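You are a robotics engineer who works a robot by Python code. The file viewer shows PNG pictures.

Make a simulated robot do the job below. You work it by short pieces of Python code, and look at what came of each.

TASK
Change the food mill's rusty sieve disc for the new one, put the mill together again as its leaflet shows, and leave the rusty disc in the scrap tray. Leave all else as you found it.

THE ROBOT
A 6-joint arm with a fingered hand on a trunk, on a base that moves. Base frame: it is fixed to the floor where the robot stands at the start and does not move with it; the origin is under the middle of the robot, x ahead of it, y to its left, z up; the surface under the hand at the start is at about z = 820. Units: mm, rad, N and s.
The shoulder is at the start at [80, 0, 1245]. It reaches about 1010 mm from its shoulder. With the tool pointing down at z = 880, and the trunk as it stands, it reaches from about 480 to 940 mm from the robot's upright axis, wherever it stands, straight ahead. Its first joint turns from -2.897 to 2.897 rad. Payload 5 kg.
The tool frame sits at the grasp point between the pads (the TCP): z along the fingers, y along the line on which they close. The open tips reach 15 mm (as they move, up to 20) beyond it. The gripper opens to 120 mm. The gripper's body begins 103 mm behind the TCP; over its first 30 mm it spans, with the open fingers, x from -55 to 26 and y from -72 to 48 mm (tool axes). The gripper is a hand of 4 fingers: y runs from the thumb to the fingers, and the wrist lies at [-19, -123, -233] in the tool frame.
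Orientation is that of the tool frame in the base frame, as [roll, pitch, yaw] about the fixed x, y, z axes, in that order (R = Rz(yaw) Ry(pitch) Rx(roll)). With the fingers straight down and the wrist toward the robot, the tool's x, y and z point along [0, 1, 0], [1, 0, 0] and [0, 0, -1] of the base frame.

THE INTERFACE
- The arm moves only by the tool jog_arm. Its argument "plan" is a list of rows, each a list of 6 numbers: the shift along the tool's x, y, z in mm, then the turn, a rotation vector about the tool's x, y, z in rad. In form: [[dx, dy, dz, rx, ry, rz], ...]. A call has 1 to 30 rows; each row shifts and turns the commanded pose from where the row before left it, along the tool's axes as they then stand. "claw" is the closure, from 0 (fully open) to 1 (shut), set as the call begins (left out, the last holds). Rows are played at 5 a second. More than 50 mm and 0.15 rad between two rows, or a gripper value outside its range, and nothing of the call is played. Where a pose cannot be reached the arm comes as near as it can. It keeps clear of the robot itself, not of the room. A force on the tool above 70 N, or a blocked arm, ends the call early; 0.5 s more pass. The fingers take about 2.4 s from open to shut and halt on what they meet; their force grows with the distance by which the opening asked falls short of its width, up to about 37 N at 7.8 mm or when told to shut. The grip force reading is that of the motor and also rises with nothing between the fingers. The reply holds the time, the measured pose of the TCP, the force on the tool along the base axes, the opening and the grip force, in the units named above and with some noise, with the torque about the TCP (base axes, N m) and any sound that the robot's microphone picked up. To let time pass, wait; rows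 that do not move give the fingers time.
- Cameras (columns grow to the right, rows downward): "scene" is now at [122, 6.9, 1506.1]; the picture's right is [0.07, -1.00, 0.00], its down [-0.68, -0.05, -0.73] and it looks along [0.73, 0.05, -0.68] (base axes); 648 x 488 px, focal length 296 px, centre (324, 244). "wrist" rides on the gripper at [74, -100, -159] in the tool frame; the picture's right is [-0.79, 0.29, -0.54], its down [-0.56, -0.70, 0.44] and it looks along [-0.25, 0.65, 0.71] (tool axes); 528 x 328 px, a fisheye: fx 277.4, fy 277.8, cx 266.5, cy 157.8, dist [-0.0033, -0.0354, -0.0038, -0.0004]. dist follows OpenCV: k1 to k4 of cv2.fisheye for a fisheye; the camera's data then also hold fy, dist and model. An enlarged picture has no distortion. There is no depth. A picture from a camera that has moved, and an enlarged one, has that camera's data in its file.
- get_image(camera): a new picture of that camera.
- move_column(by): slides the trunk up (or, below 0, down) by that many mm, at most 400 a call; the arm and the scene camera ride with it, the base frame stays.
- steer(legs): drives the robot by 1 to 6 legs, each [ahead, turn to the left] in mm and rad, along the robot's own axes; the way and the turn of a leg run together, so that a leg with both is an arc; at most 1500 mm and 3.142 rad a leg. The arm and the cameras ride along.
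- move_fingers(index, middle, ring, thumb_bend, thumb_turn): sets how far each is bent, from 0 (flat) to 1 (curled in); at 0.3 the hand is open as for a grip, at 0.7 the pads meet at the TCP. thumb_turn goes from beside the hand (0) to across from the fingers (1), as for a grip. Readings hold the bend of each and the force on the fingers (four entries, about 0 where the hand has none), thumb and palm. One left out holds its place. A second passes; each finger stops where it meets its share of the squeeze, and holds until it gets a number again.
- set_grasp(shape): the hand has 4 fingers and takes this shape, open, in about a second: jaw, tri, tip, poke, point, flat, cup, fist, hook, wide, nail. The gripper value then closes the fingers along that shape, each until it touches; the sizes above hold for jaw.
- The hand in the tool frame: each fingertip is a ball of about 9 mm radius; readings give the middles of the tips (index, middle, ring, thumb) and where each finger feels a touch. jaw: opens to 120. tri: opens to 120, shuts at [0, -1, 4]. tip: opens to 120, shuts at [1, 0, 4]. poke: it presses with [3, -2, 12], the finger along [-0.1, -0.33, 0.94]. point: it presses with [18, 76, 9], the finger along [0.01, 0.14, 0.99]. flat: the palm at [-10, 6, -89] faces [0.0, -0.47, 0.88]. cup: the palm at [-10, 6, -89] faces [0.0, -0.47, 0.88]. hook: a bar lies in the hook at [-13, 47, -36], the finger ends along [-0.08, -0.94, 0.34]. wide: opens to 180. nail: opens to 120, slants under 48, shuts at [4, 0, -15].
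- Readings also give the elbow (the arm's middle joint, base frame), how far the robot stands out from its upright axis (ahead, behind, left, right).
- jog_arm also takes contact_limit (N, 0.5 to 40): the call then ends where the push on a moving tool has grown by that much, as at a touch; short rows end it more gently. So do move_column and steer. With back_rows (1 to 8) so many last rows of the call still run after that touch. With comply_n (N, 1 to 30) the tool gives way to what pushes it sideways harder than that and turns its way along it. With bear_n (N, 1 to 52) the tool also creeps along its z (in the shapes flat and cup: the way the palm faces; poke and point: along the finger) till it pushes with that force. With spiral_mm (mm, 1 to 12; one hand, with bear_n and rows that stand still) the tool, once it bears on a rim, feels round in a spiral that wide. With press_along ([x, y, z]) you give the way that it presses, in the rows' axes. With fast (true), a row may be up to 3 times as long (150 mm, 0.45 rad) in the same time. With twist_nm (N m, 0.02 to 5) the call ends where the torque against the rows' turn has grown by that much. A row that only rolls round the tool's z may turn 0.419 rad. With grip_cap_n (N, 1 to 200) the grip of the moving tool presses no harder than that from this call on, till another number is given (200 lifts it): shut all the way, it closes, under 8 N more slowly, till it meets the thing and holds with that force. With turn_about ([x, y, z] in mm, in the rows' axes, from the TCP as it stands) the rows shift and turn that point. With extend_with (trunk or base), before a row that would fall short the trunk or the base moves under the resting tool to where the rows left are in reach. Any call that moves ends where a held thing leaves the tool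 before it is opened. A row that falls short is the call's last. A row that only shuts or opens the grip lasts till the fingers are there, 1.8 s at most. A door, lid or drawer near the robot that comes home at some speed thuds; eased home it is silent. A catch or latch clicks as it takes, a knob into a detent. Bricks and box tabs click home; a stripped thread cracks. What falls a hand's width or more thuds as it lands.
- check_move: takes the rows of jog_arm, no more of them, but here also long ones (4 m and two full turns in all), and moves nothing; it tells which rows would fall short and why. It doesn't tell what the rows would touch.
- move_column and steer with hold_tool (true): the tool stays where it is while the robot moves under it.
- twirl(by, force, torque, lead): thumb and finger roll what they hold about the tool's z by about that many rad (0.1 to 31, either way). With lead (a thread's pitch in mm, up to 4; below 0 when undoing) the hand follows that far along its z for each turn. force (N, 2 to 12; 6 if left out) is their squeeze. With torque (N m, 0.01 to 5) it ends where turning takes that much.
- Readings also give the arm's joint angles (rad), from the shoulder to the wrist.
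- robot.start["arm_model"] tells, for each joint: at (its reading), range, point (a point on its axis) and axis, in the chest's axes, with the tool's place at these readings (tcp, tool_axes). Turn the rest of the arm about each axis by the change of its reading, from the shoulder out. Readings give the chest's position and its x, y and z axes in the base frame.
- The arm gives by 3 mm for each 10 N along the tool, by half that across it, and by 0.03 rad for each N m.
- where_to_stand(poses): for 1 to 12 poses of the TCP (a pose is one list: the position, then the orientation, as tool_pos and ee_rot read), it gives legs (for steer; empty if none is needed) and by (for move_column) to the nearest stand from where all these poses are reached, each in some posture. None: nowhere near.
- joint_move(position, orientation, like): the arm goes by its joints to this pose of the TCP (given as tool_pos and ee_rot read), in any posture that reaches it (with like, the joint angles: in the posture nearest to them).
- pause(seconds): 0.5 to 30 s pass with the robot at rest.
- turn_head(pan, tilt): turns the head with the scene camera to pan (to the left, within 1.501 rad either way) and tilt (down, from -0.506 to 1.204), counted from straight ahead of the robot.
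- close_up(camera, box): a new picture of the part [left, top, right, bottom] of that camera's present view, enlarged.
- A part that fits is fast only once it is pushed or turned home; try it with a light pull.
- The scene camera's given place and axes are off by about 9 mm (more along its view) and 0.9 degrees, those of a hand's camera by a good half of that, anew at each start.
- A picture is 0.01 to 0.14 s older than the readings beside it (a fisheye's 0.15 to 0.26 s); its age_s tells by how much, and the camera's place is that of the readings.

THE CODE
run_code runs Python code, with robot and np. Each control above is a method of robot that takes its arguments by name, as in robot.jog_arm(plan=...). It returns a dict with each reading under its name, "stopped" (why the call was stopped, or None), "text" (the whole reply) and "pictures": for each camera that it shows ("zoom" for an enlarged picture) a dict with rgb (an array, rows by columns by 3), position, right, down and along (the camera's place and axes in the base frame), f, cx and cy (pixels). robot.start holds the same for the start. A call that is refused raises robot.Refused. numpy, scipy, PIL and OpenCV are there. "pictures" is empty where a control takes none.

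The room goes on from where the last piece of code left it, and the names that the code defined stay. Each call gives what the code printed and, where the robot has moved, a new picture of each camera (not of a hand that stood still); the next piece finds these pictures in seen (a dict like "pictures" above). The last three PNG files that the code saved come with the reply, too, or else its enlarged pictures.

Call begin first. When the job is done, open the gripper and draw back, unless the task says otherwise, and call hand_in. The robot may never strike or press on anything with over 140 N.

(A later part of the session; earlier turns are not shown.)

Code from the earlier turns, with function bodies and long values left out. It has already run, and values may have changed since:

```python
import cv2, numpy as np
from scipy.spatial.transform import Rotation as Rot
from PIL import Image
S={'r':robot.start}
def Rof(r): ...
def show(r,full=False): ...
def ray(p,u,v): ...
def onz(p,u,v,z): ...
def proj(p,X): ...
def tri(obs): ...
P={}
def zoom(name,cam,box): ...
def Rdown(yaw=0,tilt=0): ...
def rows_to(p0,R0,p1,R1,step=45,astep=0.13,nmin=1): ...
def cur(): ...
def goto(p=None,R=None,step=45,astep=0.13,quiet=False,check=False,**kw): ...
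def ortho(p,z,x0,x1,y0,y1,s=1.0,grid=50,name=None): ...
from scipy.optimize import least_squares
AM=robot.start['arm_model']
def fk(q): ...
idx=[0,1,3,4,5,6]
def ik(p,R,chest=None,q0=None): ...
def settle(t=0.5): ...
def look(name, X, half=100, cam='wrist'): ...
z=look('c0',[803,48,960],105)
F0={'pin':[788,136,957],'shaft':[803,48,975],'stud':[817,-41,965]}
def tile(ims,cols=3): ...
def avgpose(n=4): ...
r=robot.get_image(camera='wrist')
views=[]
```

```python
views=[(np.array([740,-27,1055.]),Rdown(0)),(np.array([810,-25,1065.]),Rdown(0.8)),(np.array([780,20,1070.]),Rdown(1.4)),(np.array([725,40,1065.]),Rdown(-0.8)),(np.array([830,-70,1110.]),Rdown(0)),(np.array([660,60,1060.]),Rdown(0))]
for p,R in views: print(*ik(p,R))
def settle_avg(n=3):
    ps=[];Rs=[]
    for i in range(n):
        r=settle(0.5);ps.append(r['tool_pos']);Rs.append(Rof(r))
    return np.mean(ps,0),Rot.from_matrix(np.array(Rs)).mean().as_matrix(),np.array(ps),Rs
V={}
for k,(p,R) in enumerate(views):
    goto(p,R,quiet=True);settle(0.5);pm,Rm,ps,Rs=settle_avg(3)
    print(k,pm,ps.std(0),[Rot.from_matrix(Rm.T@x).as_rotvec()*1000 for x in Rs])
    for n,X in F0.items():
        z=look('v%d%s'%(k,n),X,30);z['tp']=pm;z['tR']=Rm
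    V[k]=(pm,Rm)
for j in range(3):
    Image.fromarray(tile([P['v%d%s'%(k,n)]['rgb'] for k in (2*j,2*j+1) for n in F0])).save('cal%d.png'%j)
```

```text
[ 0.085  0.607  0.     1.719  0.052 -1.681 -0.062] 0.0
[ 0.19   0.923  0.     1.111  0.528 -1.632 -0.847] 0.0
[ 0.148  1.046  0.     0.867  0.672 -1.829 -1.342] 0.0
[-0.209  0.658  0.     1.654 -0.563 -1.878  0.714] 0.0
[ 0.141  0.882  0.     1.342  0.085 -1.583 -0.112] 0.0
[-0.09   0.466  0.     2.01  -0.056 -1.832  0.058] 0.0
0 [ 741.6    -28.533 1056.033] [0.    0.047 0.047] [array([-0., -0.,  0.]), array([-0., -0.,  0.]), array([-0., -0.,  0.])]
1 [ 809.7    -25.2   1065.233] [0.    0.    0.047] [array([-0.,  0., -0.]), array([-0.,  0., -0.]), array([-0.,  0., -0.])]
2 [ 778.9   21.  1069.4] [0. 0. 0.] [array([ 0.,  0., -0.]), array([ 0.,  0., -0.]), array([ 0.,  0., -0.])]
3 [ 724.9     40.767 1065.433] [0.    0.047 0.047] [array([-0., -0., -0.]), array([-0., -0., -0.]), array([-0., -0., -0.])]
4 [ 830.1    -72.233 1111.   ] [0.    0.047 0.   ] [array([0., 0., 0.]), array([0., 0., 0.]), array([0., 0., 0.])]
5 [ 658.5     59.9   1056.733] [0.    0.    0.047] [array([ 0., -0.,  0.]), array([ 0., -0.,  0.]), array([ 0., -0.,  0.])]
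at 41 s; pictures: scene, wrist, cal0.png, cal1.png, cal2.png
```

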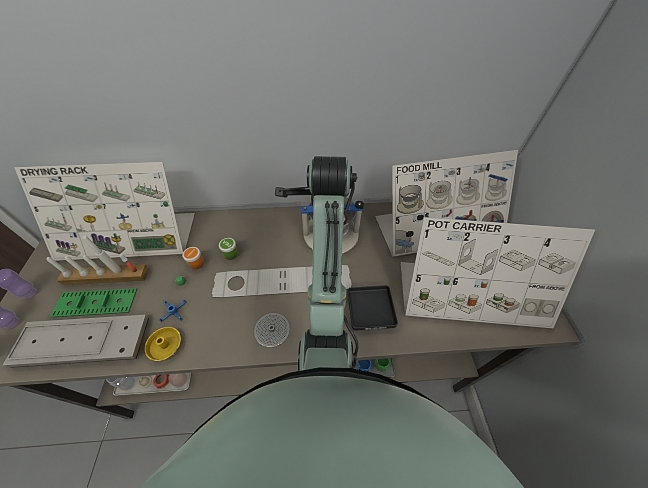

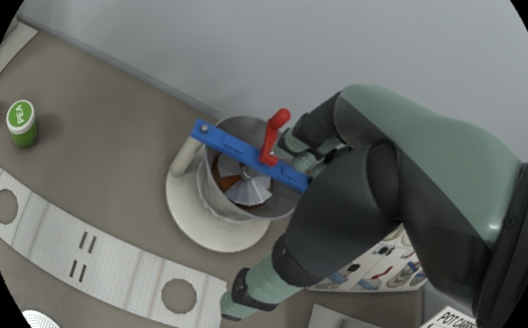

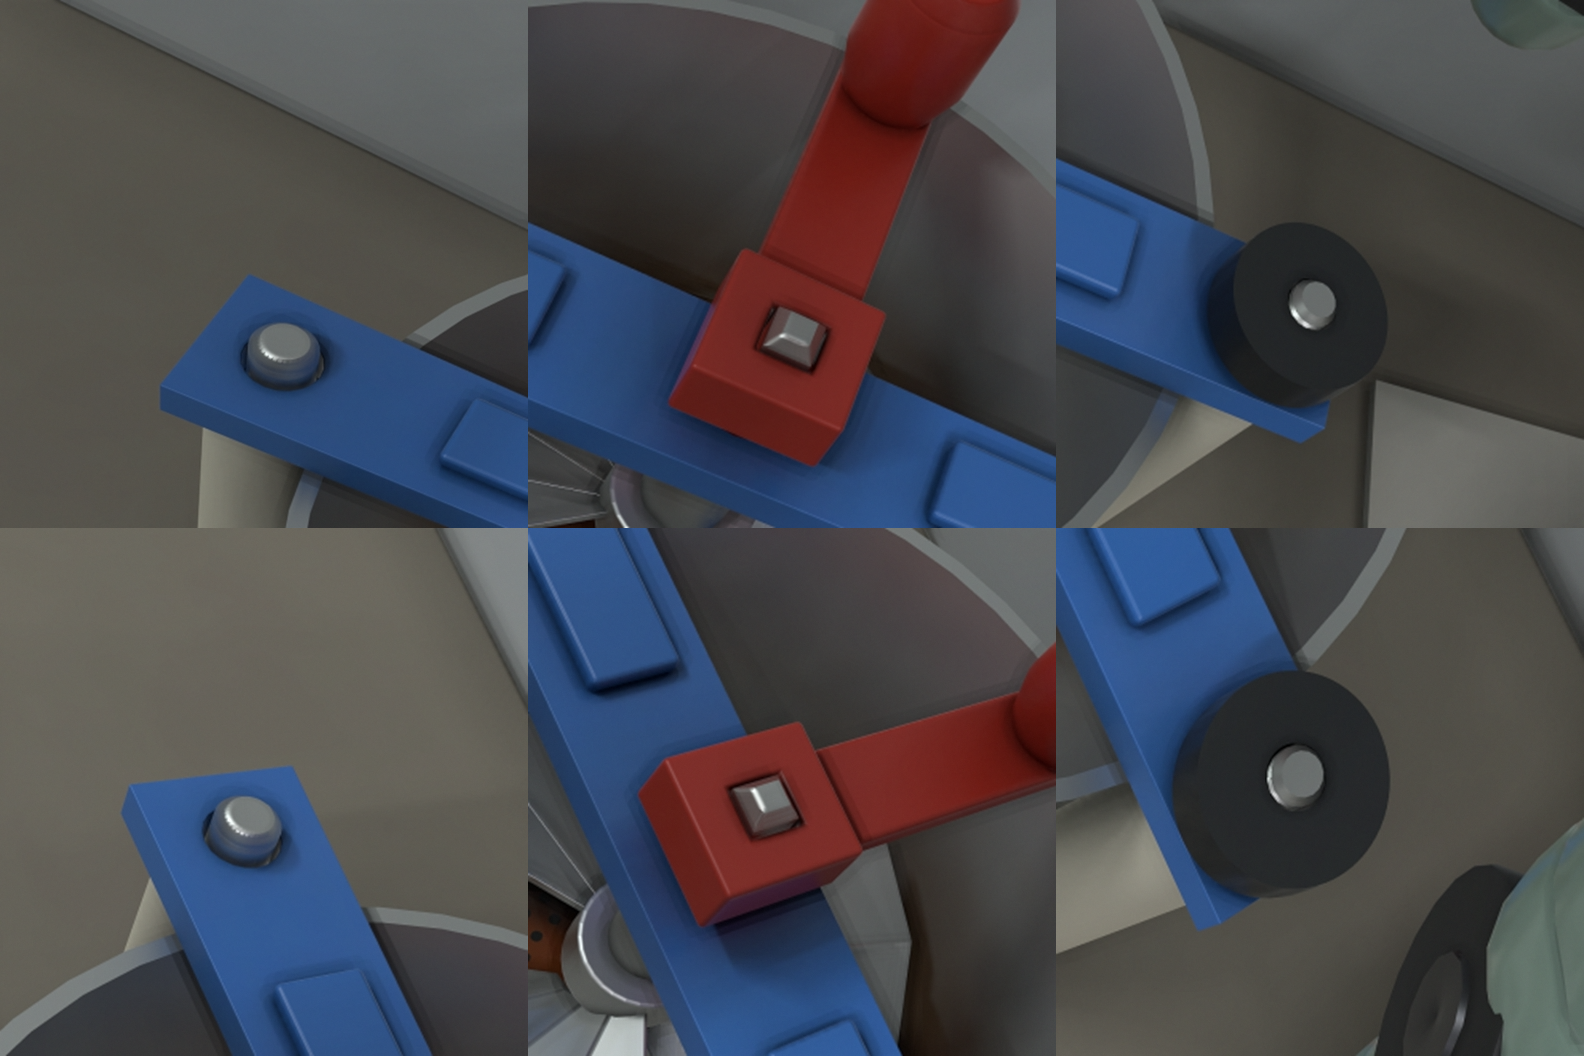

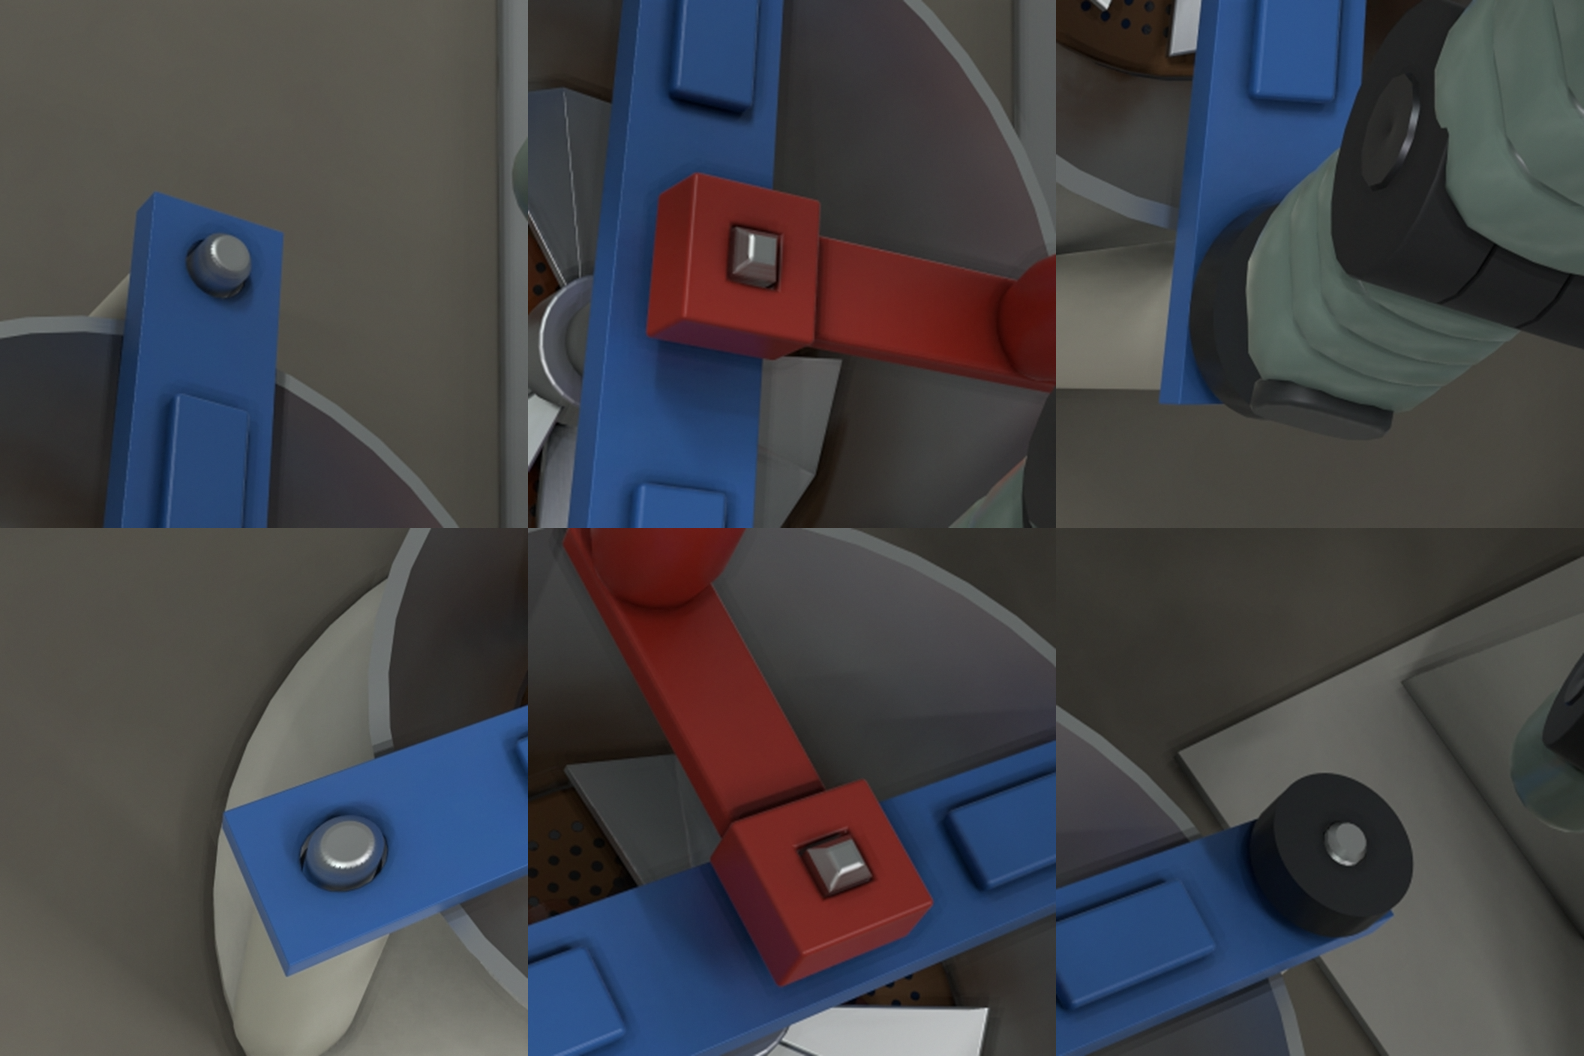

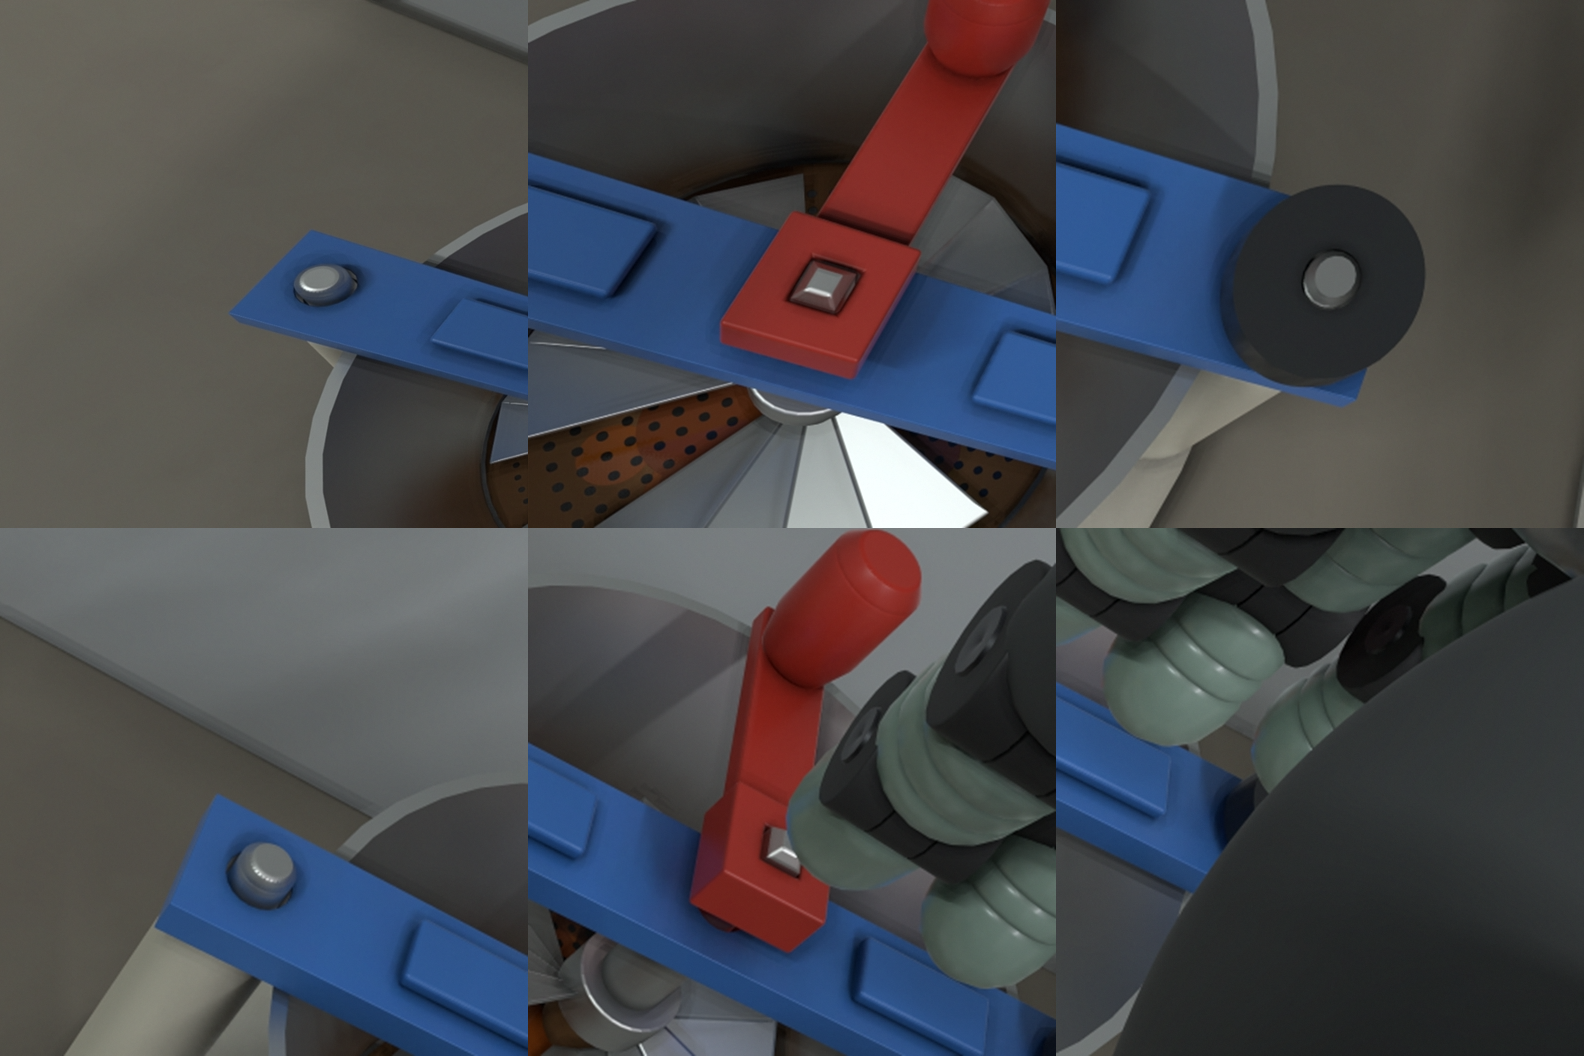

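```python
picks={
0:dict(pin=(285,341),bBL=(250,275),bFL=(161,386),shaft=(797,328),kBL=(745,250),kBR=(885,314),kFR=(843,428),kFL=(694,365),stud=(1316,299)),
1:dict(pin=(248,818),bBL=(293,767),bFL=(131,785),shaft=(767,795),kBL=(800,722),kBR=(862,849),kFR=(729,896),kFL=(668,760),stud=(1302,772)),
2:dict(pin=(228,251),bBL=(283,233),bFL=(156,193),shaft=(763,246),kBL=(820,201),kBR=(814,344),kFR=(686,317),kFL=(698,174)),
3:dict(pin=(347,845),bBL=(224,814),bFL=(286,961),shaft=(842,854),kBL=(733,822),kBR=(865,780),kFR=(931,903),kFL=(802,954),stud=(1348,838)),
4:dict(pin=(320,278),bBL=(312,230),bFL=(230,314),shaft=(826,279),kBL=(792,212),kBR=(920,250),kFR=(857,361),kFL=(722,322),stud=(1337,275)),
5:dict(pin=(271,861),bBL=(218,795),bFL=(170,904),kBL=(739,783),kFL=(725,870),kFR=(824,920))}
OBS=[]
for k,d in picks.items():
    for n,(u,v) in d.items():
        OBS.append((P['v%d%s'%(k,['pin','shaft','stud'][u//528])],n,u%528,v%528))
def corr(p,c):
    A=np.stack([p['right'],p['down'],p['along']],1)
    A2=A@Rot.from_rotvec(c[3:6]).as_matrix()
    q=dict(p);q['position']=p['position']+A@c[:3];q['right'],q['down'],q['along']=A2.T
    if len(c)>6:
        q['f']=p['f']*(1+c[6])
        if 'fy' in p:q['fy']=p['fy']*(1+c[6])
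    return q
def BA(OBS,nf=6):
    names=sorted(set(o[1] for o in OBS))
    X0=[tri([(p,u,v) for p,m,u,v in OBS if m==n])[0] for n in names]
    def f(x):
        c=x[:nf];X=x[nf:].reshape(-1,3);e=[]
        for p,n,u,v in OBS:
            q=corr(p,c);Xn=X[names.index(n)]
            e+=list((proj(q,Xn)[0]-[u,v])/q['f']*((Xn-q['position'])@q['along']))
        return np.array(e)
    s=least_squares(f,np.r_[np.zeros(nf),np.ravel(X0)],x_scale='jac')
    cov=np.linalg.inv(s.jac.T@s.jac)*np.mean(s.fun**2)
    print('rms mm',np.sqrt(np.mean(s.fun**2)),'max',np.abs(s.fun).max(),'cal',s.x[:3],s.x[3:nf]*1000,'sd',np.sqrt(np.diag(cov))[:3],np.sqrt(np.diag(cov))[3:nf]*1000)
    return s.x[:nf],dict(zip(names,s.x[nf:].reshape(-1,3))),s
for nf in (7,6):
    CW,PT,s=BA(OBS,nf)
    for n,x in PT.items(): print(n,x)
print(s.fun.reshape(-1,2).T)
for k in range(6):
    z=P['v%dpin'%k];print(z['tR'].T@(z['position']-z['tp']),z['tR'].T@z['along'],z['f'],z['cx'],z['cy'])
```

```text
rms mm 0.44290302255617187 max 1.367477935028363 cal [ 15.915 -13.066 -25.43 ] [ 5.564 -8.605 -5.904  4.131] sd [18.677 14.533 24.604] [4.783 2.574 2.251 6.097]
bBL [787.016 149.533 980.088]
bFL [761.721 144.831 979.849]
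kBL [803.008  60.834 999.244]
kBR [807.208  39.606 999.15 ]
kFL [ 782.248   56.768 1000.186]
kFR [ 786.28    35.749 1000.137]
pin [776.344 135.511 986.202]
shaft [ 794.314   48.455 1003.185]
stud [810.458 -38.808 994.236]
rms mm 0.443928370786224 max 1.3716373174435226 cal [ 13.707 -11.517 -21.379] [ 4.556 -8.755 -6.147] sd [18.392 14.36  23.858] [4.543 2.571 2.226]
bBL [787.022 149.515 975.856]
bFL [761.742 144.803 975.61 ]
kBL [803.013  60.822 995.036]
kBR [807.217  39.6   994.923]
kFL [782.256  56.752 995.989]
kFR [786.277  35.732 995.952]
pin [776.361 135.488 981.973]
shaft [794.327  48.447 998.977]
stud [810.411 -38.829 990.038]
[[-0.033  0.093  0.149  0.253  0.085  0.236 -0.145  0.054  0.307  0.146 -0.296 -0.119  0.657 -0.132  0.102  0.246 -0.15   0.03   0.503  0.049  0.103
   0.152 -0.156 -0.177 -0.011 -0.045 -0.012  0.118  0.365 -0.12  -0.128 -0.193 -0.024 -0.04   0.033 -0.137  0.007  0.175 -0.711  0.069 -0.1   -0.157
  -0.036 -0.969 -0.045 -0.19  -0.233  0.21   0.055  0.163]
 [-0.211 -0.512 -0.616 -0.536 -0.671 -0.611 -0.385 -0.542 -0.567  0.501  0.861  1.002  1.052  1.018  1.372  0.925  0.957  1.005 -0.272 -0.517 -0.701
  -0.272 -0.56  -1.011 -0.788 -0.662  0.108 -0.146  0.644  0.382  0.341 -0.15  -0.173 -0.099 -0.011  0.229  0.021 -0.442  0.213 -0.2    0.075 -0.332
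  -0.202 -0.286  0.236 -0.103 -0.082 -0.093  0.21   0.602]]
[  73.468 -100.738 -157.88 ] [-0.251  0.652  0.715] 1525.8 1299.7 525.6
[  74.481  -99.197 -158.274] [-0.252  0.654  0.713] 1924.2 1103.6 602.4
[  72.912 -101.29  -159.536] [-0.252  0.653  0.714] 1969.7 470.7 240.8
[  73.494 -100.546 -157.754] [-0.252  0.654  0.713] 1498.4 1293.2 -29.4
[  73.519 -100.337 -160.067] [-0.252  0.655  0.712] 828.2 1278.2 159.6
[  73.973 -100.428 -158.203] [-0.251  0.654  0.713] 1969.7 714.0 554.2
at 41 s; pictures: none, as the robot has not moved
```

```python
CT=np.array([73.8,-100.4,-158.6])
def viatool(p):
    q=dict(p);q['position']=p['tp']+p['tR']@CT;return q
_=BA([(viatool(p),n,u,v) for p,n,u,v in OBS],6)
def Rg(yaw=0,rx=0,ry=0): return Rdown(yaw)@Rot.from_rotvec([rx,ry,0]).as_matrix()
for a in [(0,0.45,0),(0,-0.35,0),(0,0,0.45),(0,0,-0.45)]:
    R=Rg(*a);T=np.array([75,45,95.]);p=np.array(F0['shaft'])-R@T
    tips=p+(R@np.array([[8,69,14],[-36,70,10],[0,-70,12],[74,-100,-159]]).T).T
    print(a,p,R[:,2],*ik(p,R));print(tips)
```

```text
rms mm 0.2674590306060095 max 0.6964118425700869 cal [ 63.632 -48.612 -85.395] [ 10.691 -10.113  -1.904] sd [10.989  8.59  14.26 ] [2.727 1.564 1.366]
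(0, 0.45, 0) [ 803.802  -27.    1080.116] [-0.435  0.    -0.9  ] [ 0.065  1.132  0.     0.806  0.013 -1.743 -0.062] 0.0
[[ 859.843  -19.    1037.497]
 [ 862.483  -63.    1040.664]
 [ 735.551  -27.    1099.758]
 [ 782.916   47.    1266.784]]
(0, -0.35, 0) [ 728.153  -27.    1048.81 ] [ 0.343  0.    -0.939] [ 0.103  0.353  0.     1.952  0.089 -1.313 -0.079] 0.0
[[ 797.77   -19.    1059.319]
 [ 797.338  -63.    1063.419]
 [ 666.512  -27.    1013.535]
 [ 579.695   47.    1163.88 ]]
(0, 0, 0.45) [ 758.     -60.855 1027.92 ] [ 0.     0.435 -0.9  ] [ 0.313  0.631  0.     1.474  0.543 -1.537 -0.017] 0.0
[[ 827.     -47.562 1018.794]
 [ 828.     -88.922 1003.257]
 [ 688.     -55.636 1017.115]
 [ 658.     -63.382 1203.279]]
(0, 0, -0.45) [ 758.      21.788 1093.165] [ 0.    -0.435 -0.9  ] [-0.188  0.695  0.     1.628 -0.473 -1.678 -0.177] 0.0
[[ 827.      22.902 1077.079]
 [ 828.     -14.978 1099.819]
 [ 688.      16.569 1082.36 ]
 [ 658.     157.581 1204.149]]
at 41 s; pictures: none, as the robot has not moved
```

```python
tv=[([790,-27,1095],(0,0.45,0)),([715,-27,1075],(0,-0.35,0)),([745,-55,1075],(0,0,0.42)),([750,22,1093],(0,0,-0.45))]
for k,(p,a) in enumerate(tv,6):
    goto(p,Rg(*a),quiet=True);settle(0.6);r=settle(0.5);pm,Rm=cur();show(r)
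    for n,X in F0.items():
        z=look('v%d%s'%(k,n),X,30);z['tp']=pm;z['tR']=Rm
    print(z['tR'].T@(z['position']-z['tp']))
for j in (3,4):
    Image.fromarray(tile([P['v%d%s'%(k,n)]['rgb'] for k in (2*j,2*j+1) for n in F0])).save('cal%d.png'%j)
```

```text
t 43.8 pos [788.7, -26.8, 1098.3] rot [-2.691, 0.001, 1.57] F [-0.4, 0.3, 0.4] M [0.01, -0.02, -0.01] w 119.5 gf 0.1 stop None
[  74.698  -99.406 -158.726]
t 46.7 pos [715.5, -26.8, 1072.2] rot [2.789, -0.003, 1.568] F [-0.8, -0.5, -0.3] M [0.05, 0.01, -0.03] w 119.5 gf 0.1 stop None
[  73.028  -99.878 -158.312]
t 49.4 pos [745.1, -55.1, 1075.6] rot [-3.141, -0.416, 1.572] F [-0.2, 0.0, 0.3] M [0.01, 0.01, 0.0] w 119.5 gf 0.0 stop None
[  74.611 -100.188 -157.64 ]
t 52.4 pos [751.7, 22.7, 1093.3] rot [-3.132, 0.445, 1.575] F [0.4, -1.3, -0.1] M [-0.01, 0.03, 0.01] w 119.5 gf 0.0 stop None
[  73.791 -100.755 -158.206]
at 52 s; pictures: scene, wrist, cal3.png, cal4.png
```

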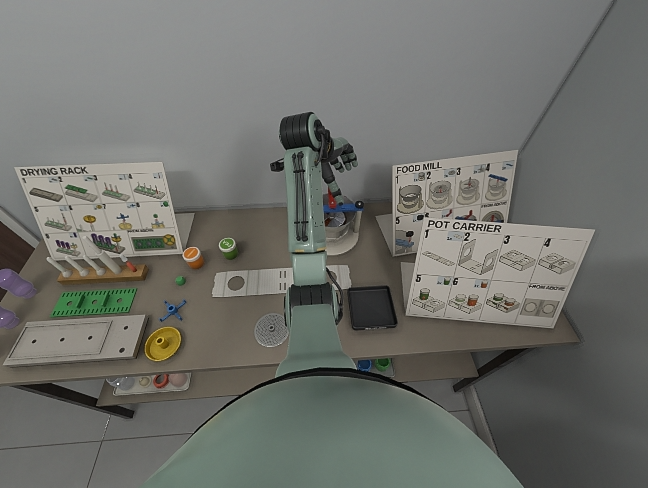

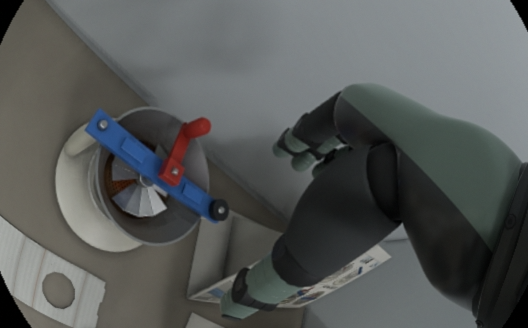

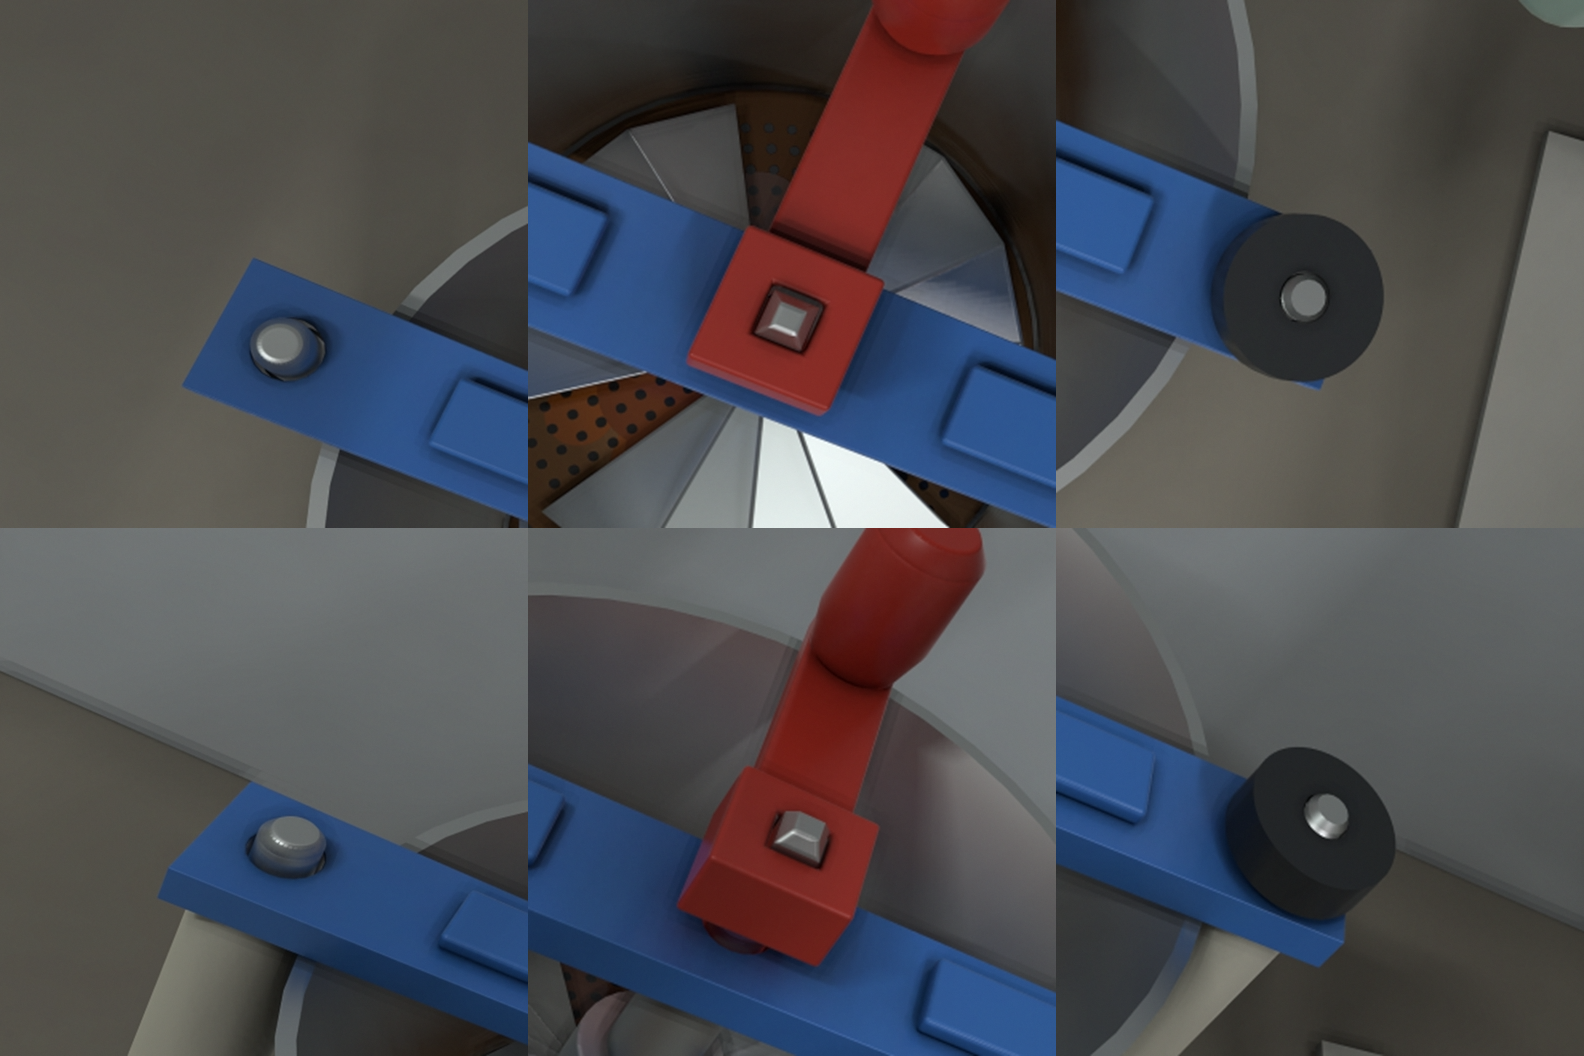

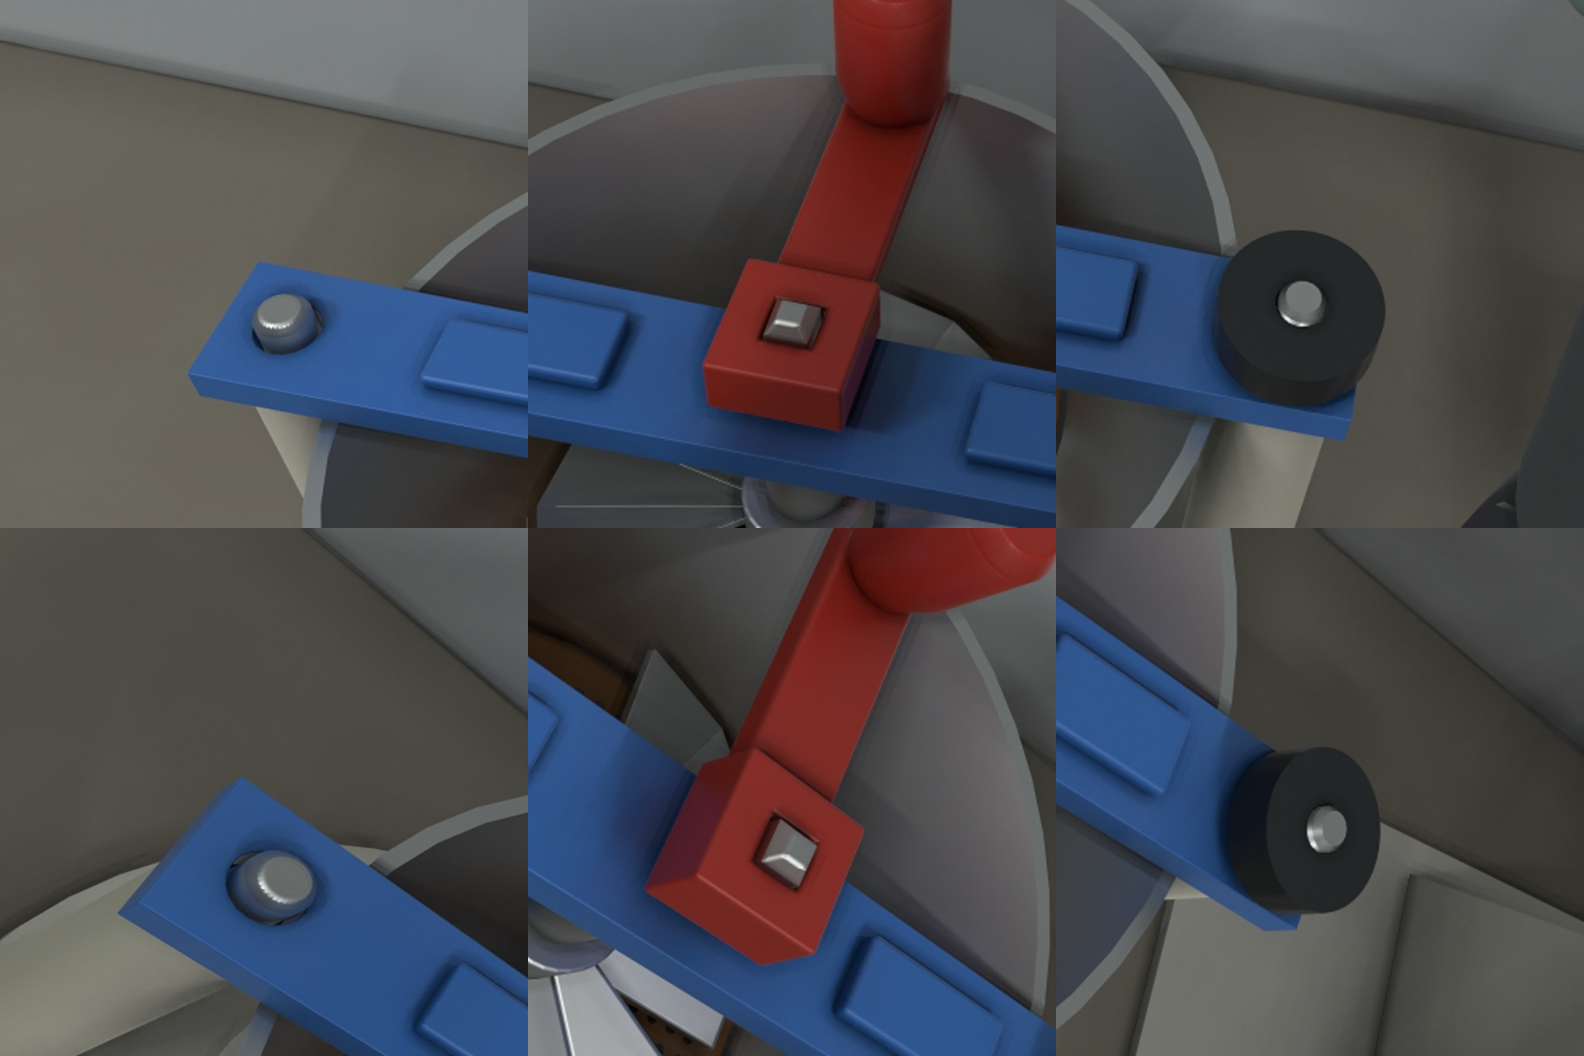

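```python
picks2={
6:dict(pin=(279,342),bBL=(254,258),bFL=(183,385),shaft=(788,316),kBL=(751,226),kBR=(884,281),kFR=(827,409),kFL=(690,355),stud=(1306,297)),
7:dict(pin=(294,831),bBL=(252,782),bFL=(169,868),shaft=(806,823),kBL=(749,767),kBR=(879,826),kFR=(849,917),kFL=(711,857),stud=(1330,809)),
8:dict(pin=(285,308),bBL=(259,262),bFL=(189,374),shaft=(792,312),kBL=(750,259),kBR=(878,283),kFR=(839,391),kFL=(705,366),stud=(1303,297)),
9:dict(pin=(289,879),bBL=(243,778),bFL=(140,891),shaft=(795,849),kBL=(756,748),kBR=(864,829),kFR=(814,952),kFL=(697,875),stud=(1332,828))}
for k,d in picks2.items():
    for n,(u,v) in d.items():
        OBS.append((P['v%d%s'%(k,['pin','shaft','stud'][u//528])],n,u%528,v%528))
print('given');CW,PT,s=BA(OBS,6)
for n,x in PT.items(): print(n,x)
print('viatool');CW2,PT2,s2=BA([(viatool(p),n,u,v) for p,n,u,v in OBS],6)
for n,x in PT2.items(): print(n,x)
def mid(p,w):
    q=dict(p);q['position']=w*(p['tp']+p['tR']@CT)+(1-w)*p['position'];return q
_=BA([(mid(p,0.5),n,u,v) for p,n,u,v in OBS],6)
print(s.fun.reshape(-1,2).T);print(s2.fun.reshape(-1,2).T)
```

```text
given
rms mm 0.5191891998183094 max 1.287288746899927 cal [ 0.456 -1.342 -5.309] [ 4.785 -5.669 -4.98 ] sd [0.663 0.849 0.38 ] [2.472 2.056 1.562]
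bBL [787.181 149.69  953.042]
bFL [762.068 145.167 952.559]
kBL [803.021  60.917 972.283]
kBR [807.165  39.83  972.115]
kFL [782.164  56.932 973.134]
kFR [786.129  35.932 973.213]
pin [776.686 135.65  959.127]
shaft [794.369  48.701 976.023]
stud [810.03  -38.569 967.511]
viatool
rms mm 0.4720027239367 max 1.3708103815108899 cal [ 1.692  2.604 -4.628] [14.114 -8.728  1.521] sd [0.606 0.769 0.345] [2.235 1.886 1.428]
bBL [787.07  149.171 953.356]
bFL [761.968 144.608 952.74 ]
kBL [802.744  60.183 972.333]
kBR [806.849  39.128 972.115]
kFL [781.918  56.173 973.061]
kFR [785.846  35.202 973.118]
pin [776.549 135.044 959.329]
shaft [794.077  47.941 975.967]
stud [809.877 -39.257 967.043]
rms mm 0.41085947986565136 max 1.0199986655381659 cal [ 1.051  0.592 -4.983] [ 9.34  -7.119 -1.794] sd [0.526 0.671 0.301] [1.951 1.635 1.24 ]
[[-0.012 -0.082 -0.036  0.094  0.069  0.065 -0.258 -0.067  0.145  0.163 -0.503 -0.2    0.55  -0.213 -0.046  0.068 -0.352 -0.145  0.599 -0.04   0.139
   0.234 -0.094 -0.108  0.025 -0.072 -0.233 -0.152 -0.097 -0.426 -0.225 -0.447 -0.149 -0.177 -0.122 -0.385 -0.519 -0.29  -0.952 -0.098 -0.384 -0.446
  -0.336 -1.236 -0.276 -0.542 -0.682 -0.098 -0.345 -0.219  1.081  0.922  0.896  0.603  0.583  0.714  0.7    0.76   0.77   0.163 -0.05  -0.103 -0.121
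  -0.311 -0.226  0.175 -0.007 -0.123 -0.684  0.36   0.27   0.118  0.359  0.61   0.461  0.358  0.343 -0.124  0.314  0.154  0.292 -0.064 -0.057 -0.127
   0.078 -0.179]
 [-0.316 -0.539 -0.722 -0.53  -0.634 -0.599 -0.31  -0.431 -0.487  0.542  0.87   1.003  1.004  1.037  1.287  0.878  0.969  0.897 -0.135 -0.479 -0.597
  -0.383 -0.599 -1.196 -0.959 -0.757  0.017 -0.059  0.688  0.481  0.386 -0.03  -0.     0.085  0.224  0.238  0.13  -0.434  0.333 -0.026  0.228 -0.06
   0.079  0.034  0.129 -0.123 -0.196 -0.073  0.291  0.64   0.957  0.806  0.465  0.937  0.998  1.028  0.818  0.806  1.043  0.078  0.031 -0.035  0.481
  -0.215 -0.095 -0.053 -0.059 -0.053 -0.27  -0.758 -0.932 -0.542 -0.688 -0.443 -0.724 -0.893 -0.599 -0.384 -0.391  0.836 -0.76  -0.404 -0.624 -0.598
  -0.6   -0.96 ]]
[[-0.053 -0.127 -0.049 -0.042 -0.063 -0.092 -0.384 -0.177  0.132 -0.319 -0.947 -0.598 -0.103 -0.825 -0.662 -0.57  -0.98  -0.52   1.018  0.56   0.486
   0.577  0.412  0.409  0.277  0.173  0.001  0.016  0.075 -0.161  0.055 -0.22   0.099  0.109 -0.179 -0.503 -0.63  -0.544 -0.658  0.185 -0.03  -0.155
  -0.124 -0.351 -0.545 -0.851 -0.958 -0.209 -0.43  -0.246  0.958  0.738  0.817  0.444  0.387  0.491  0.571  0.655  0.784  1.371  1.201  1.123  0.907
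   0.756  0.804  1.183  1.026  0.948 -1.281 -0.278 -0.316 -0.479 -0.258 -0.034 -0.128 -0.205 -0.099 -0.552 -0.082 -0.267 -0.147 -0.484 -0.469 -0.546
  -0.368 -0.452]
 [ 0.353  0.19  -0.076  0.048 -0.016  0.005  0.222  0.123  0.067 -0.18   0.19   0.384 -0.153 -0.088  0.079 -0.32  -0.132 -0.291  0.485  0.12   0.095
   0.438  0.182 -0.299 -0.057  0.053 -0.219 -0.253  0.455  0.48   0.403  0.1    0.011  0.001  0.578  0.046 -0.106 -0.586  0.329 -0.081  0.236  0.019
   0.093  0.249  0.22   0.008 -0.117 -0.006  0.312  0.644  0.097 -0.007 -0.353 -0.161 -0.063 -0.076 -0.296 -0.269 -0.313  0.322  0.331  0.131  0.783
   0.124  0.258  0.186  0.179  0.405  0.01  -0.412 -0.623 -0.557 -0.65  -0.468 -0.802 -0.896 -0.889 -0.196 -0.179  0.958 -0.296  0.058 -0.082 -0.113
  -0.201 -0.176]]
at 52 s; pictures: none, as the robot has not moved
```

```python
CM,PT,s=BA([(mid(p,0.5),n,u,v) for p,n,u,v in OBS],6)
for n,x in PT.items(): print(n,x)
def cal(p):
    if 'tp' not in p:
        p=dict(p);p['tp']=np.array(p['rd']['tool_pos']);p['tR']=Rof(p['rd'])
    return corr(mid(p,0.5),CM)
def T(k,u,v): return (cal(P['v%d%s'%(k,['pin','shaft','stud'][u//528])]),u%528,v%528)
print('nut top c',tri([T(7,1324,818),T(9,1323,829),T(8,1301,302),T(6,1304,297),T(0,1310,305),T(1,1293,778),T(3,1343,844),T(4,1330,277)]))
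print('bar FL bottom',tri([T(7,159,897),T(9,119,913),T(8,199,395),T(0,161,409),T(1,122,812),T(2,137,212),T(5,155,927)]))
print('bar FR bottom',tri([T(7,1320,966),T(8,1346,440),T(0,1303,443),T(1,1202,931),T(2,1161,404)]))
print('bar FR top',tri([T(7,1343,942),T(8,1352,419),T(0,1326,426),T(1,1222,923),T(9,1297,929),T(6,1320,389)]))
print('block FL bottom',tri([T(7,678,906),T(9,646,889),T(8,707,404),T(0,669,405),T(1,639,795),T(2,647,334),T(5,692,903),T(3,711,859)]))
print('block FR bottom',tri([T(7,818,965),T(9,762,965),T(8,838,430),T(0,816,466),T(1,701,926),T(5,791,952)]))
print('knob base',tri([T(5,802,640),T(7,858,645),T(9,903,567),T(8,892,80),T(0,899,78)]))
for u,v in [(1224,297),(1384,297),(1304,213),(1304,381)]: print('nut edge',onz(*T(6,u,v),964.5)-PT['stud'])
print('knob top',onz(*T(5,884,561),1000),tri([T(5,884,561),(cal(P['c0']),356,121)]))
print('arm top',tri([T(0,762,247),T(1,818,751),T(2,820,237),T(4,818,215),T(6,772,231),T(3,722,826)]))
print('pad corner',tri([T(0,442,455),T(4,432,336),T(6,431,440),T(7,442,935),T(8,423,376),T(9,420,1017),T(5,404,976)]))
```

```text
rms mm 0.41085947986565136 max 1.0199986655381659 cal [ 1.051  0.592 -4.983] [ 9.34  -7.119 -1.794] sd [0.526 0.671 0.301] [1.951 1.635 1.24 ]
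bBL [787.127 149.431 953.189]
bFL [762.019 144.889 952.64 ]
kBL [802.881  60.552 972.307]
kBR [807.006  39.481 972.114]
kFL [782.039  56.555 973.098]
kFR [785.986  35.57  973.167]
pin [776.618 135.348 959.22 ]
shaft [794.222  48.324 975.994]
stud [809.951 -38.915 967.279]
nut top c (array([809.794, -38.965, 965.18 ]), [0.3, 0.6, 0.4, 0.7, 0.3, 0.1, 0.5, 0.4])
bar FL bottom (array([761.435, 144.423, 945.876]), [0.5, 0.3, 0.4, 0.1, 0.9, 0.6, 0.5])
bar FR bottom (array([799.643, -53.666, 945.162]), [0.4, 0.6, 0.3, 0.7, 0.3])
bar FR top (array([799.357, -53.241, 953.457]), [0.4, 0.6, 0.3, 0.5, 0.6, 0.8])
block FL bottom (array([790.844,  54.913, 950.21 ]), [2.8, 5.1, 7.6, 3.5, 7.9, 14.3, 2.5, 14.9])
block FR bottom (array([784.726,  35.377, 962.867]), [0.4, 0.2, 0.7, 0.3, 0.7, 0.4])
knob base (array([848.558,  58.72 , 968.456]), [1.6, 1.2, 1.2, 0.4, 0.6])
nut edge [-7.26  12.335 -2.779]
nut edge [  7.572 -11.735  -2.779]
nut edge [11.997  8.164 -2.779]
nut edge [-11.799  -7.132  -2.779]
knob top [ 844.772   61.052 1000.   ] (array([846.856,  61.292, 998.707]), [0.7, 0.7])
arm top (array([806.28 ,  58.441, 966.763]), [1.8, 1.2, 1.0, 0.7, 1.5, 1.6])
pad corner (array([776.196, 106.398, 955.514]), [0.4, 0.6, 0.7, 0.3, 0.5, 0.3, 0.7])
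at 52 s; pictures: none, as the robot has not moved
```

```python
for yaw in (0.19,0.19-np.pi/2,0.19+np.pi/2,-0.6,1.0):
  for cz in (1245,1395):
    print(round(yaw,2),cz,*ik(np.array([794,48,970.]),Rdown(yaw),[1,1,cz]),*ik(np.array([720,260,830.]),Rdown(yaw),[1,1,cz]))
goto([640,120,1080],Rdown(0),quiet=True)
goto([600,150,1080],Rdown(-1.38))
TIPS={}
ims=[]
for sh in ('tip','nail','tri'):
    r=robot.set_grasp(shape=sh);TIPS[sh]=[]
    for c in (0,0.4,0.6,0.7,0.8,0.9,1.0):
        r=robot.jog_arm(plan=[[0]*6]*3,claw=c,grip_cap_n=10);S['r']=r
        print(sh,c,r['width'],r['finger_force'],r['fingertips'],r['bend']);TIPS[sh].append((c,r['width'],r['fingertips']))
        if c==0.8:
            ims.append(look('h_'+sh,cur()[0]+[0,0,30],60,'scene')['rgb']);ims.append(look('hw_'+sh,cur()[0],70,'wrist')['rgb'])
Image.fromarray(tile(ims[0::2]+ims[1::2])).save('hand.png')
```

```text
0.19 1245 [-0.008  0.82   0.     1.516  0.11  -1.697 -0.132] 0.0 [-0.394  0.572  0.     1.532 -0.122 -1.469  0.176] 0.0
0.19 1395 [-0.008  0.636  0.     1.383  0.111 -1.382 -0.167] 0.0 [-0.394  0.483  0.     1.232 -0.138 -1.083  0.228] 0.0
-1.38 1245 [-0.24   1.052  0.     1.011 -0.717 -1.986  1.295] 0.0 [-0.562  0.999  0.     0.701 -0.633 -1.897  1.794] 0.0
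-1.38 1395 [-0.24   0.928  0.     0.817 -0.656 -1.74   1.504] 0.0 [-0.558  1.029  0.     0.208 -0.594 -1.445  2.066] 17.9
1.76 1245 [ 0.093  1.422  0.     0.208  0.631 -1.766 -1.768] 5.3 [-0.205  0.955  0.     0.793  0.652 -1.702 -1.452] 0.0
1.76 1395 [ 0.092  1.227  0.     0.208  0.614 -1.554 -1.891] 19.1 [-0.209  1.026  0.     0.208  0.676 -1.244 -1.773] 12.7
-0.6 1245 [-0.166  0.846  0.     1.457 -0.441 -1.784  0.555] 0.0 [-0.535  0.686  0.     1.32  -0.581 -1.678  0.973] 0.0
-0.6 1395 [-0.166  0.669  0.     1.322 -0.431 -1.5    0.687] 0.0 [-0.535  0.63   0.     0.978 -0.594 -1.345  1.194] 0.0
1.0 1245 [ 0.101  0.982  0.     1.163  0.58  -1.777 -0.871] 0.0 [-0.242  0.672  0.     1.348  0.427 -1.524 -0.669] 0.0
1.0 1395 [ 0.101  0.837  0.     0.999  0.567 -1.517 -1.038] 0.0 [-0.242  0.611  0.     1.012  0.467 -1.166 -0.844] 0.0
t 54.8 pos [624.4, 132.3, 1078.5] rot [3.137, -0.004, 1.032] F [-1.0, 0.1, -0.7] M [-0.02, -0.02, 0.01] w 119.5 gf 0.0 stop None
tip 0 115.9 0.0 [[0.8, 62.6, 4.9], [-11.5, -4.1, -56.2], [-32.7, -8.8, -64.6], [-0.1, -69.9, 1.4]] [0.32, 0.93, 0.95, 0.3, 0.97]
tip 0.4 71.0 0.1 [[0.2, 44.6, 5.1], [-11.5, -4.1, -56.2], [-32.7, -8.8, -64.6], [0.5, -46.2, 4.3]] [0.46, 0.93, 0.95, 0.46, 1.0]
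tip 0.6 48.4 0.2 [[0.1, 32.5, 4.9], [-11.5, -4.1, -56.2], [-32.7, -8.8, -64.6], [0.2, -33.5, 3.5]] [0.53, 0.93, 0.95, 0.54, 1.0]
tip 0.7 37.3 0.0 [[0.0, 28.7, 5.3], [-12.0, -3.7, -56.2], [-31.7, -9.0, -65.0], [-0.1, -27.6, 3.3]] [0.57, 0.93, 0.95, 0.58, 1.0]
tip 0.8 25.2 0.0 [[1.2, 20.1, 4.5], [-11.1, -3.3, -55.2], [-32.8, -8.9, -66.1], [-0.1, -21.8, 3.2]] [0.62, 0.93, 0.95, 0.62, 1.0]
tip 0.9 12.1 0.0 [[1.9, 15.3, 4.9], [-11.9, -4.2, -55.5], [-33.6, -8.3, -65.4], [-0.2, -16.7, 3.9]] [0.65, 0.93, 0.95, 0.66, 1.0]
tip 1.0 0.0 10.2 [[2.5, 7.2, 5.1], [-11.9, -4.9, -61.9], [-33.0, -8.2, -71.2], [0.1, -6.1, 2.6]] [0.7, 0.97, 0.98, 0.7, 1.0]
nail 0 119.5 0.0 [[0.7, 68.1, 2.5], [-11.8, -3.8, -56.1], [-33.1, -7.7, -65.6], [0.5, -68.3, 2.3]] [0.3, 0.93, 0.95, 0.3, 0.97]
nail 0.4 72.2 0.1 [[-0.1, 45.4, 4.4], [-11.6, -4.4, -54.9], [-33.1, -7.7, -65.6], [-0.1, -46.2, 3.6]] [0.45, 0.93, 0.95, 0.45, 1.0]
nail 0.6 48.4 0.1 [[2.9, 32.8, -14.3], [-11.6, -4.4, -54.9], [-33.1, -7.7, -65.6], [2.8, -34.2, -16.4]] [0.63, 0.93, 0.95, 0.43, 1.0]
nail 0.7 35.7 0.0 [[3.7, 27.3, -15.4], [-11.6, -4.4, -54.9], [-33.1, -7.7, -65.6], [3.1, -28.2, -16.2]] [0.7, 0.93, 0.95, 0.48, 1.0]
nail 0.8 24.0 0.1 [[4.8, 21.1, -14.9], [-10.4, -4.3, -55.6], [-33.1, -7.7, -65.6], [3.1, -21.7, -17.2]] [0.72, 0.93, 0.95, 0.48, 1.0]
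nail 0.9 12.3 0.0 [[4.7, 14.8, -15.0], [-12.0, -4.9, -54.9], [-33.1, -7.7, -65.6], [3.4, -16.9, -16.9]] [0.74, 0.93, 0.95, 0.48, 1.0]
nail 1.0 0.0 9.7 [[6.5, 5.9, -14.7], [-10.8, -3.6, -61.1], [-32.9, -7.5, -70.0], [3.2, -8.8, -17.0]] [0.76, 0.96, 0.98, 0.53, 1.0]
tri 0 113.2 0.1 [[10.5, 64.2, 4.8], [-11.6, 68.8, 4.8], [-33.9, -8.3, -66.4], [0.4, -69.8, 1.3]] [0.31, 0.3, 0.95, 0.34, 0.98]
tri 0.4 71.6 0.1 [[10.8, 45.8, 4.7], [-11.5, 45.0, 5.3], [-33.9, -8.3, -66.4], [0.0, -46.0, 2.7]] [0.46, 0.46, 0.95, 0.47, 1.0]
tri 0.6 47.1 0.0 [[10.1, 32.8, 5.2], [-10.7, 33.6, 5.9], [-33.0, -8.5, -64.4], [0.2, -33.9, 3.0]] [0.54, 0.54, 0.95, 0.54, 1.0]
tri 0.7 37.7 0.0 [[10.8, 27.4, 4.7], [-11.0, 27.6, 4.4], [-33.0, -8.5, -64.4], [-0.2, -28.4, 3.2]] [0.58, 0.58, 0.95, 0.57, 1.0]
tri 0.8 25.9 0.1 [[11.4, 19.8, 3.3], [-10.5, 21.2, 3.5], [-32.6, -7.9, -66.3], [0.2, -22.3, 2.5]] [0.63, 0.62, 0.95, 0.61, 1.0]
tri 0.9 11.5 0.1 [[11.1, 14.6, 4.7], [-10.5, 13.8, 5.0], [-33.5, -7.6, -64.4], [-0.2, -14.8, 3.4]] [0.66, 0.66, 0.95, 0.66, 1.0]
tri 1.0 0.0 9.9 [[11.2, 5.3, 4.5], [-11.5, 3.5, 3.7], [-32.9, -8.1, -70.9], [0.2, -5.9, 3.4]] [0.7, 0.71, 0.98, 0.7, 1.0]
at 88 s; pictures: scene, wrist, hand.png
```

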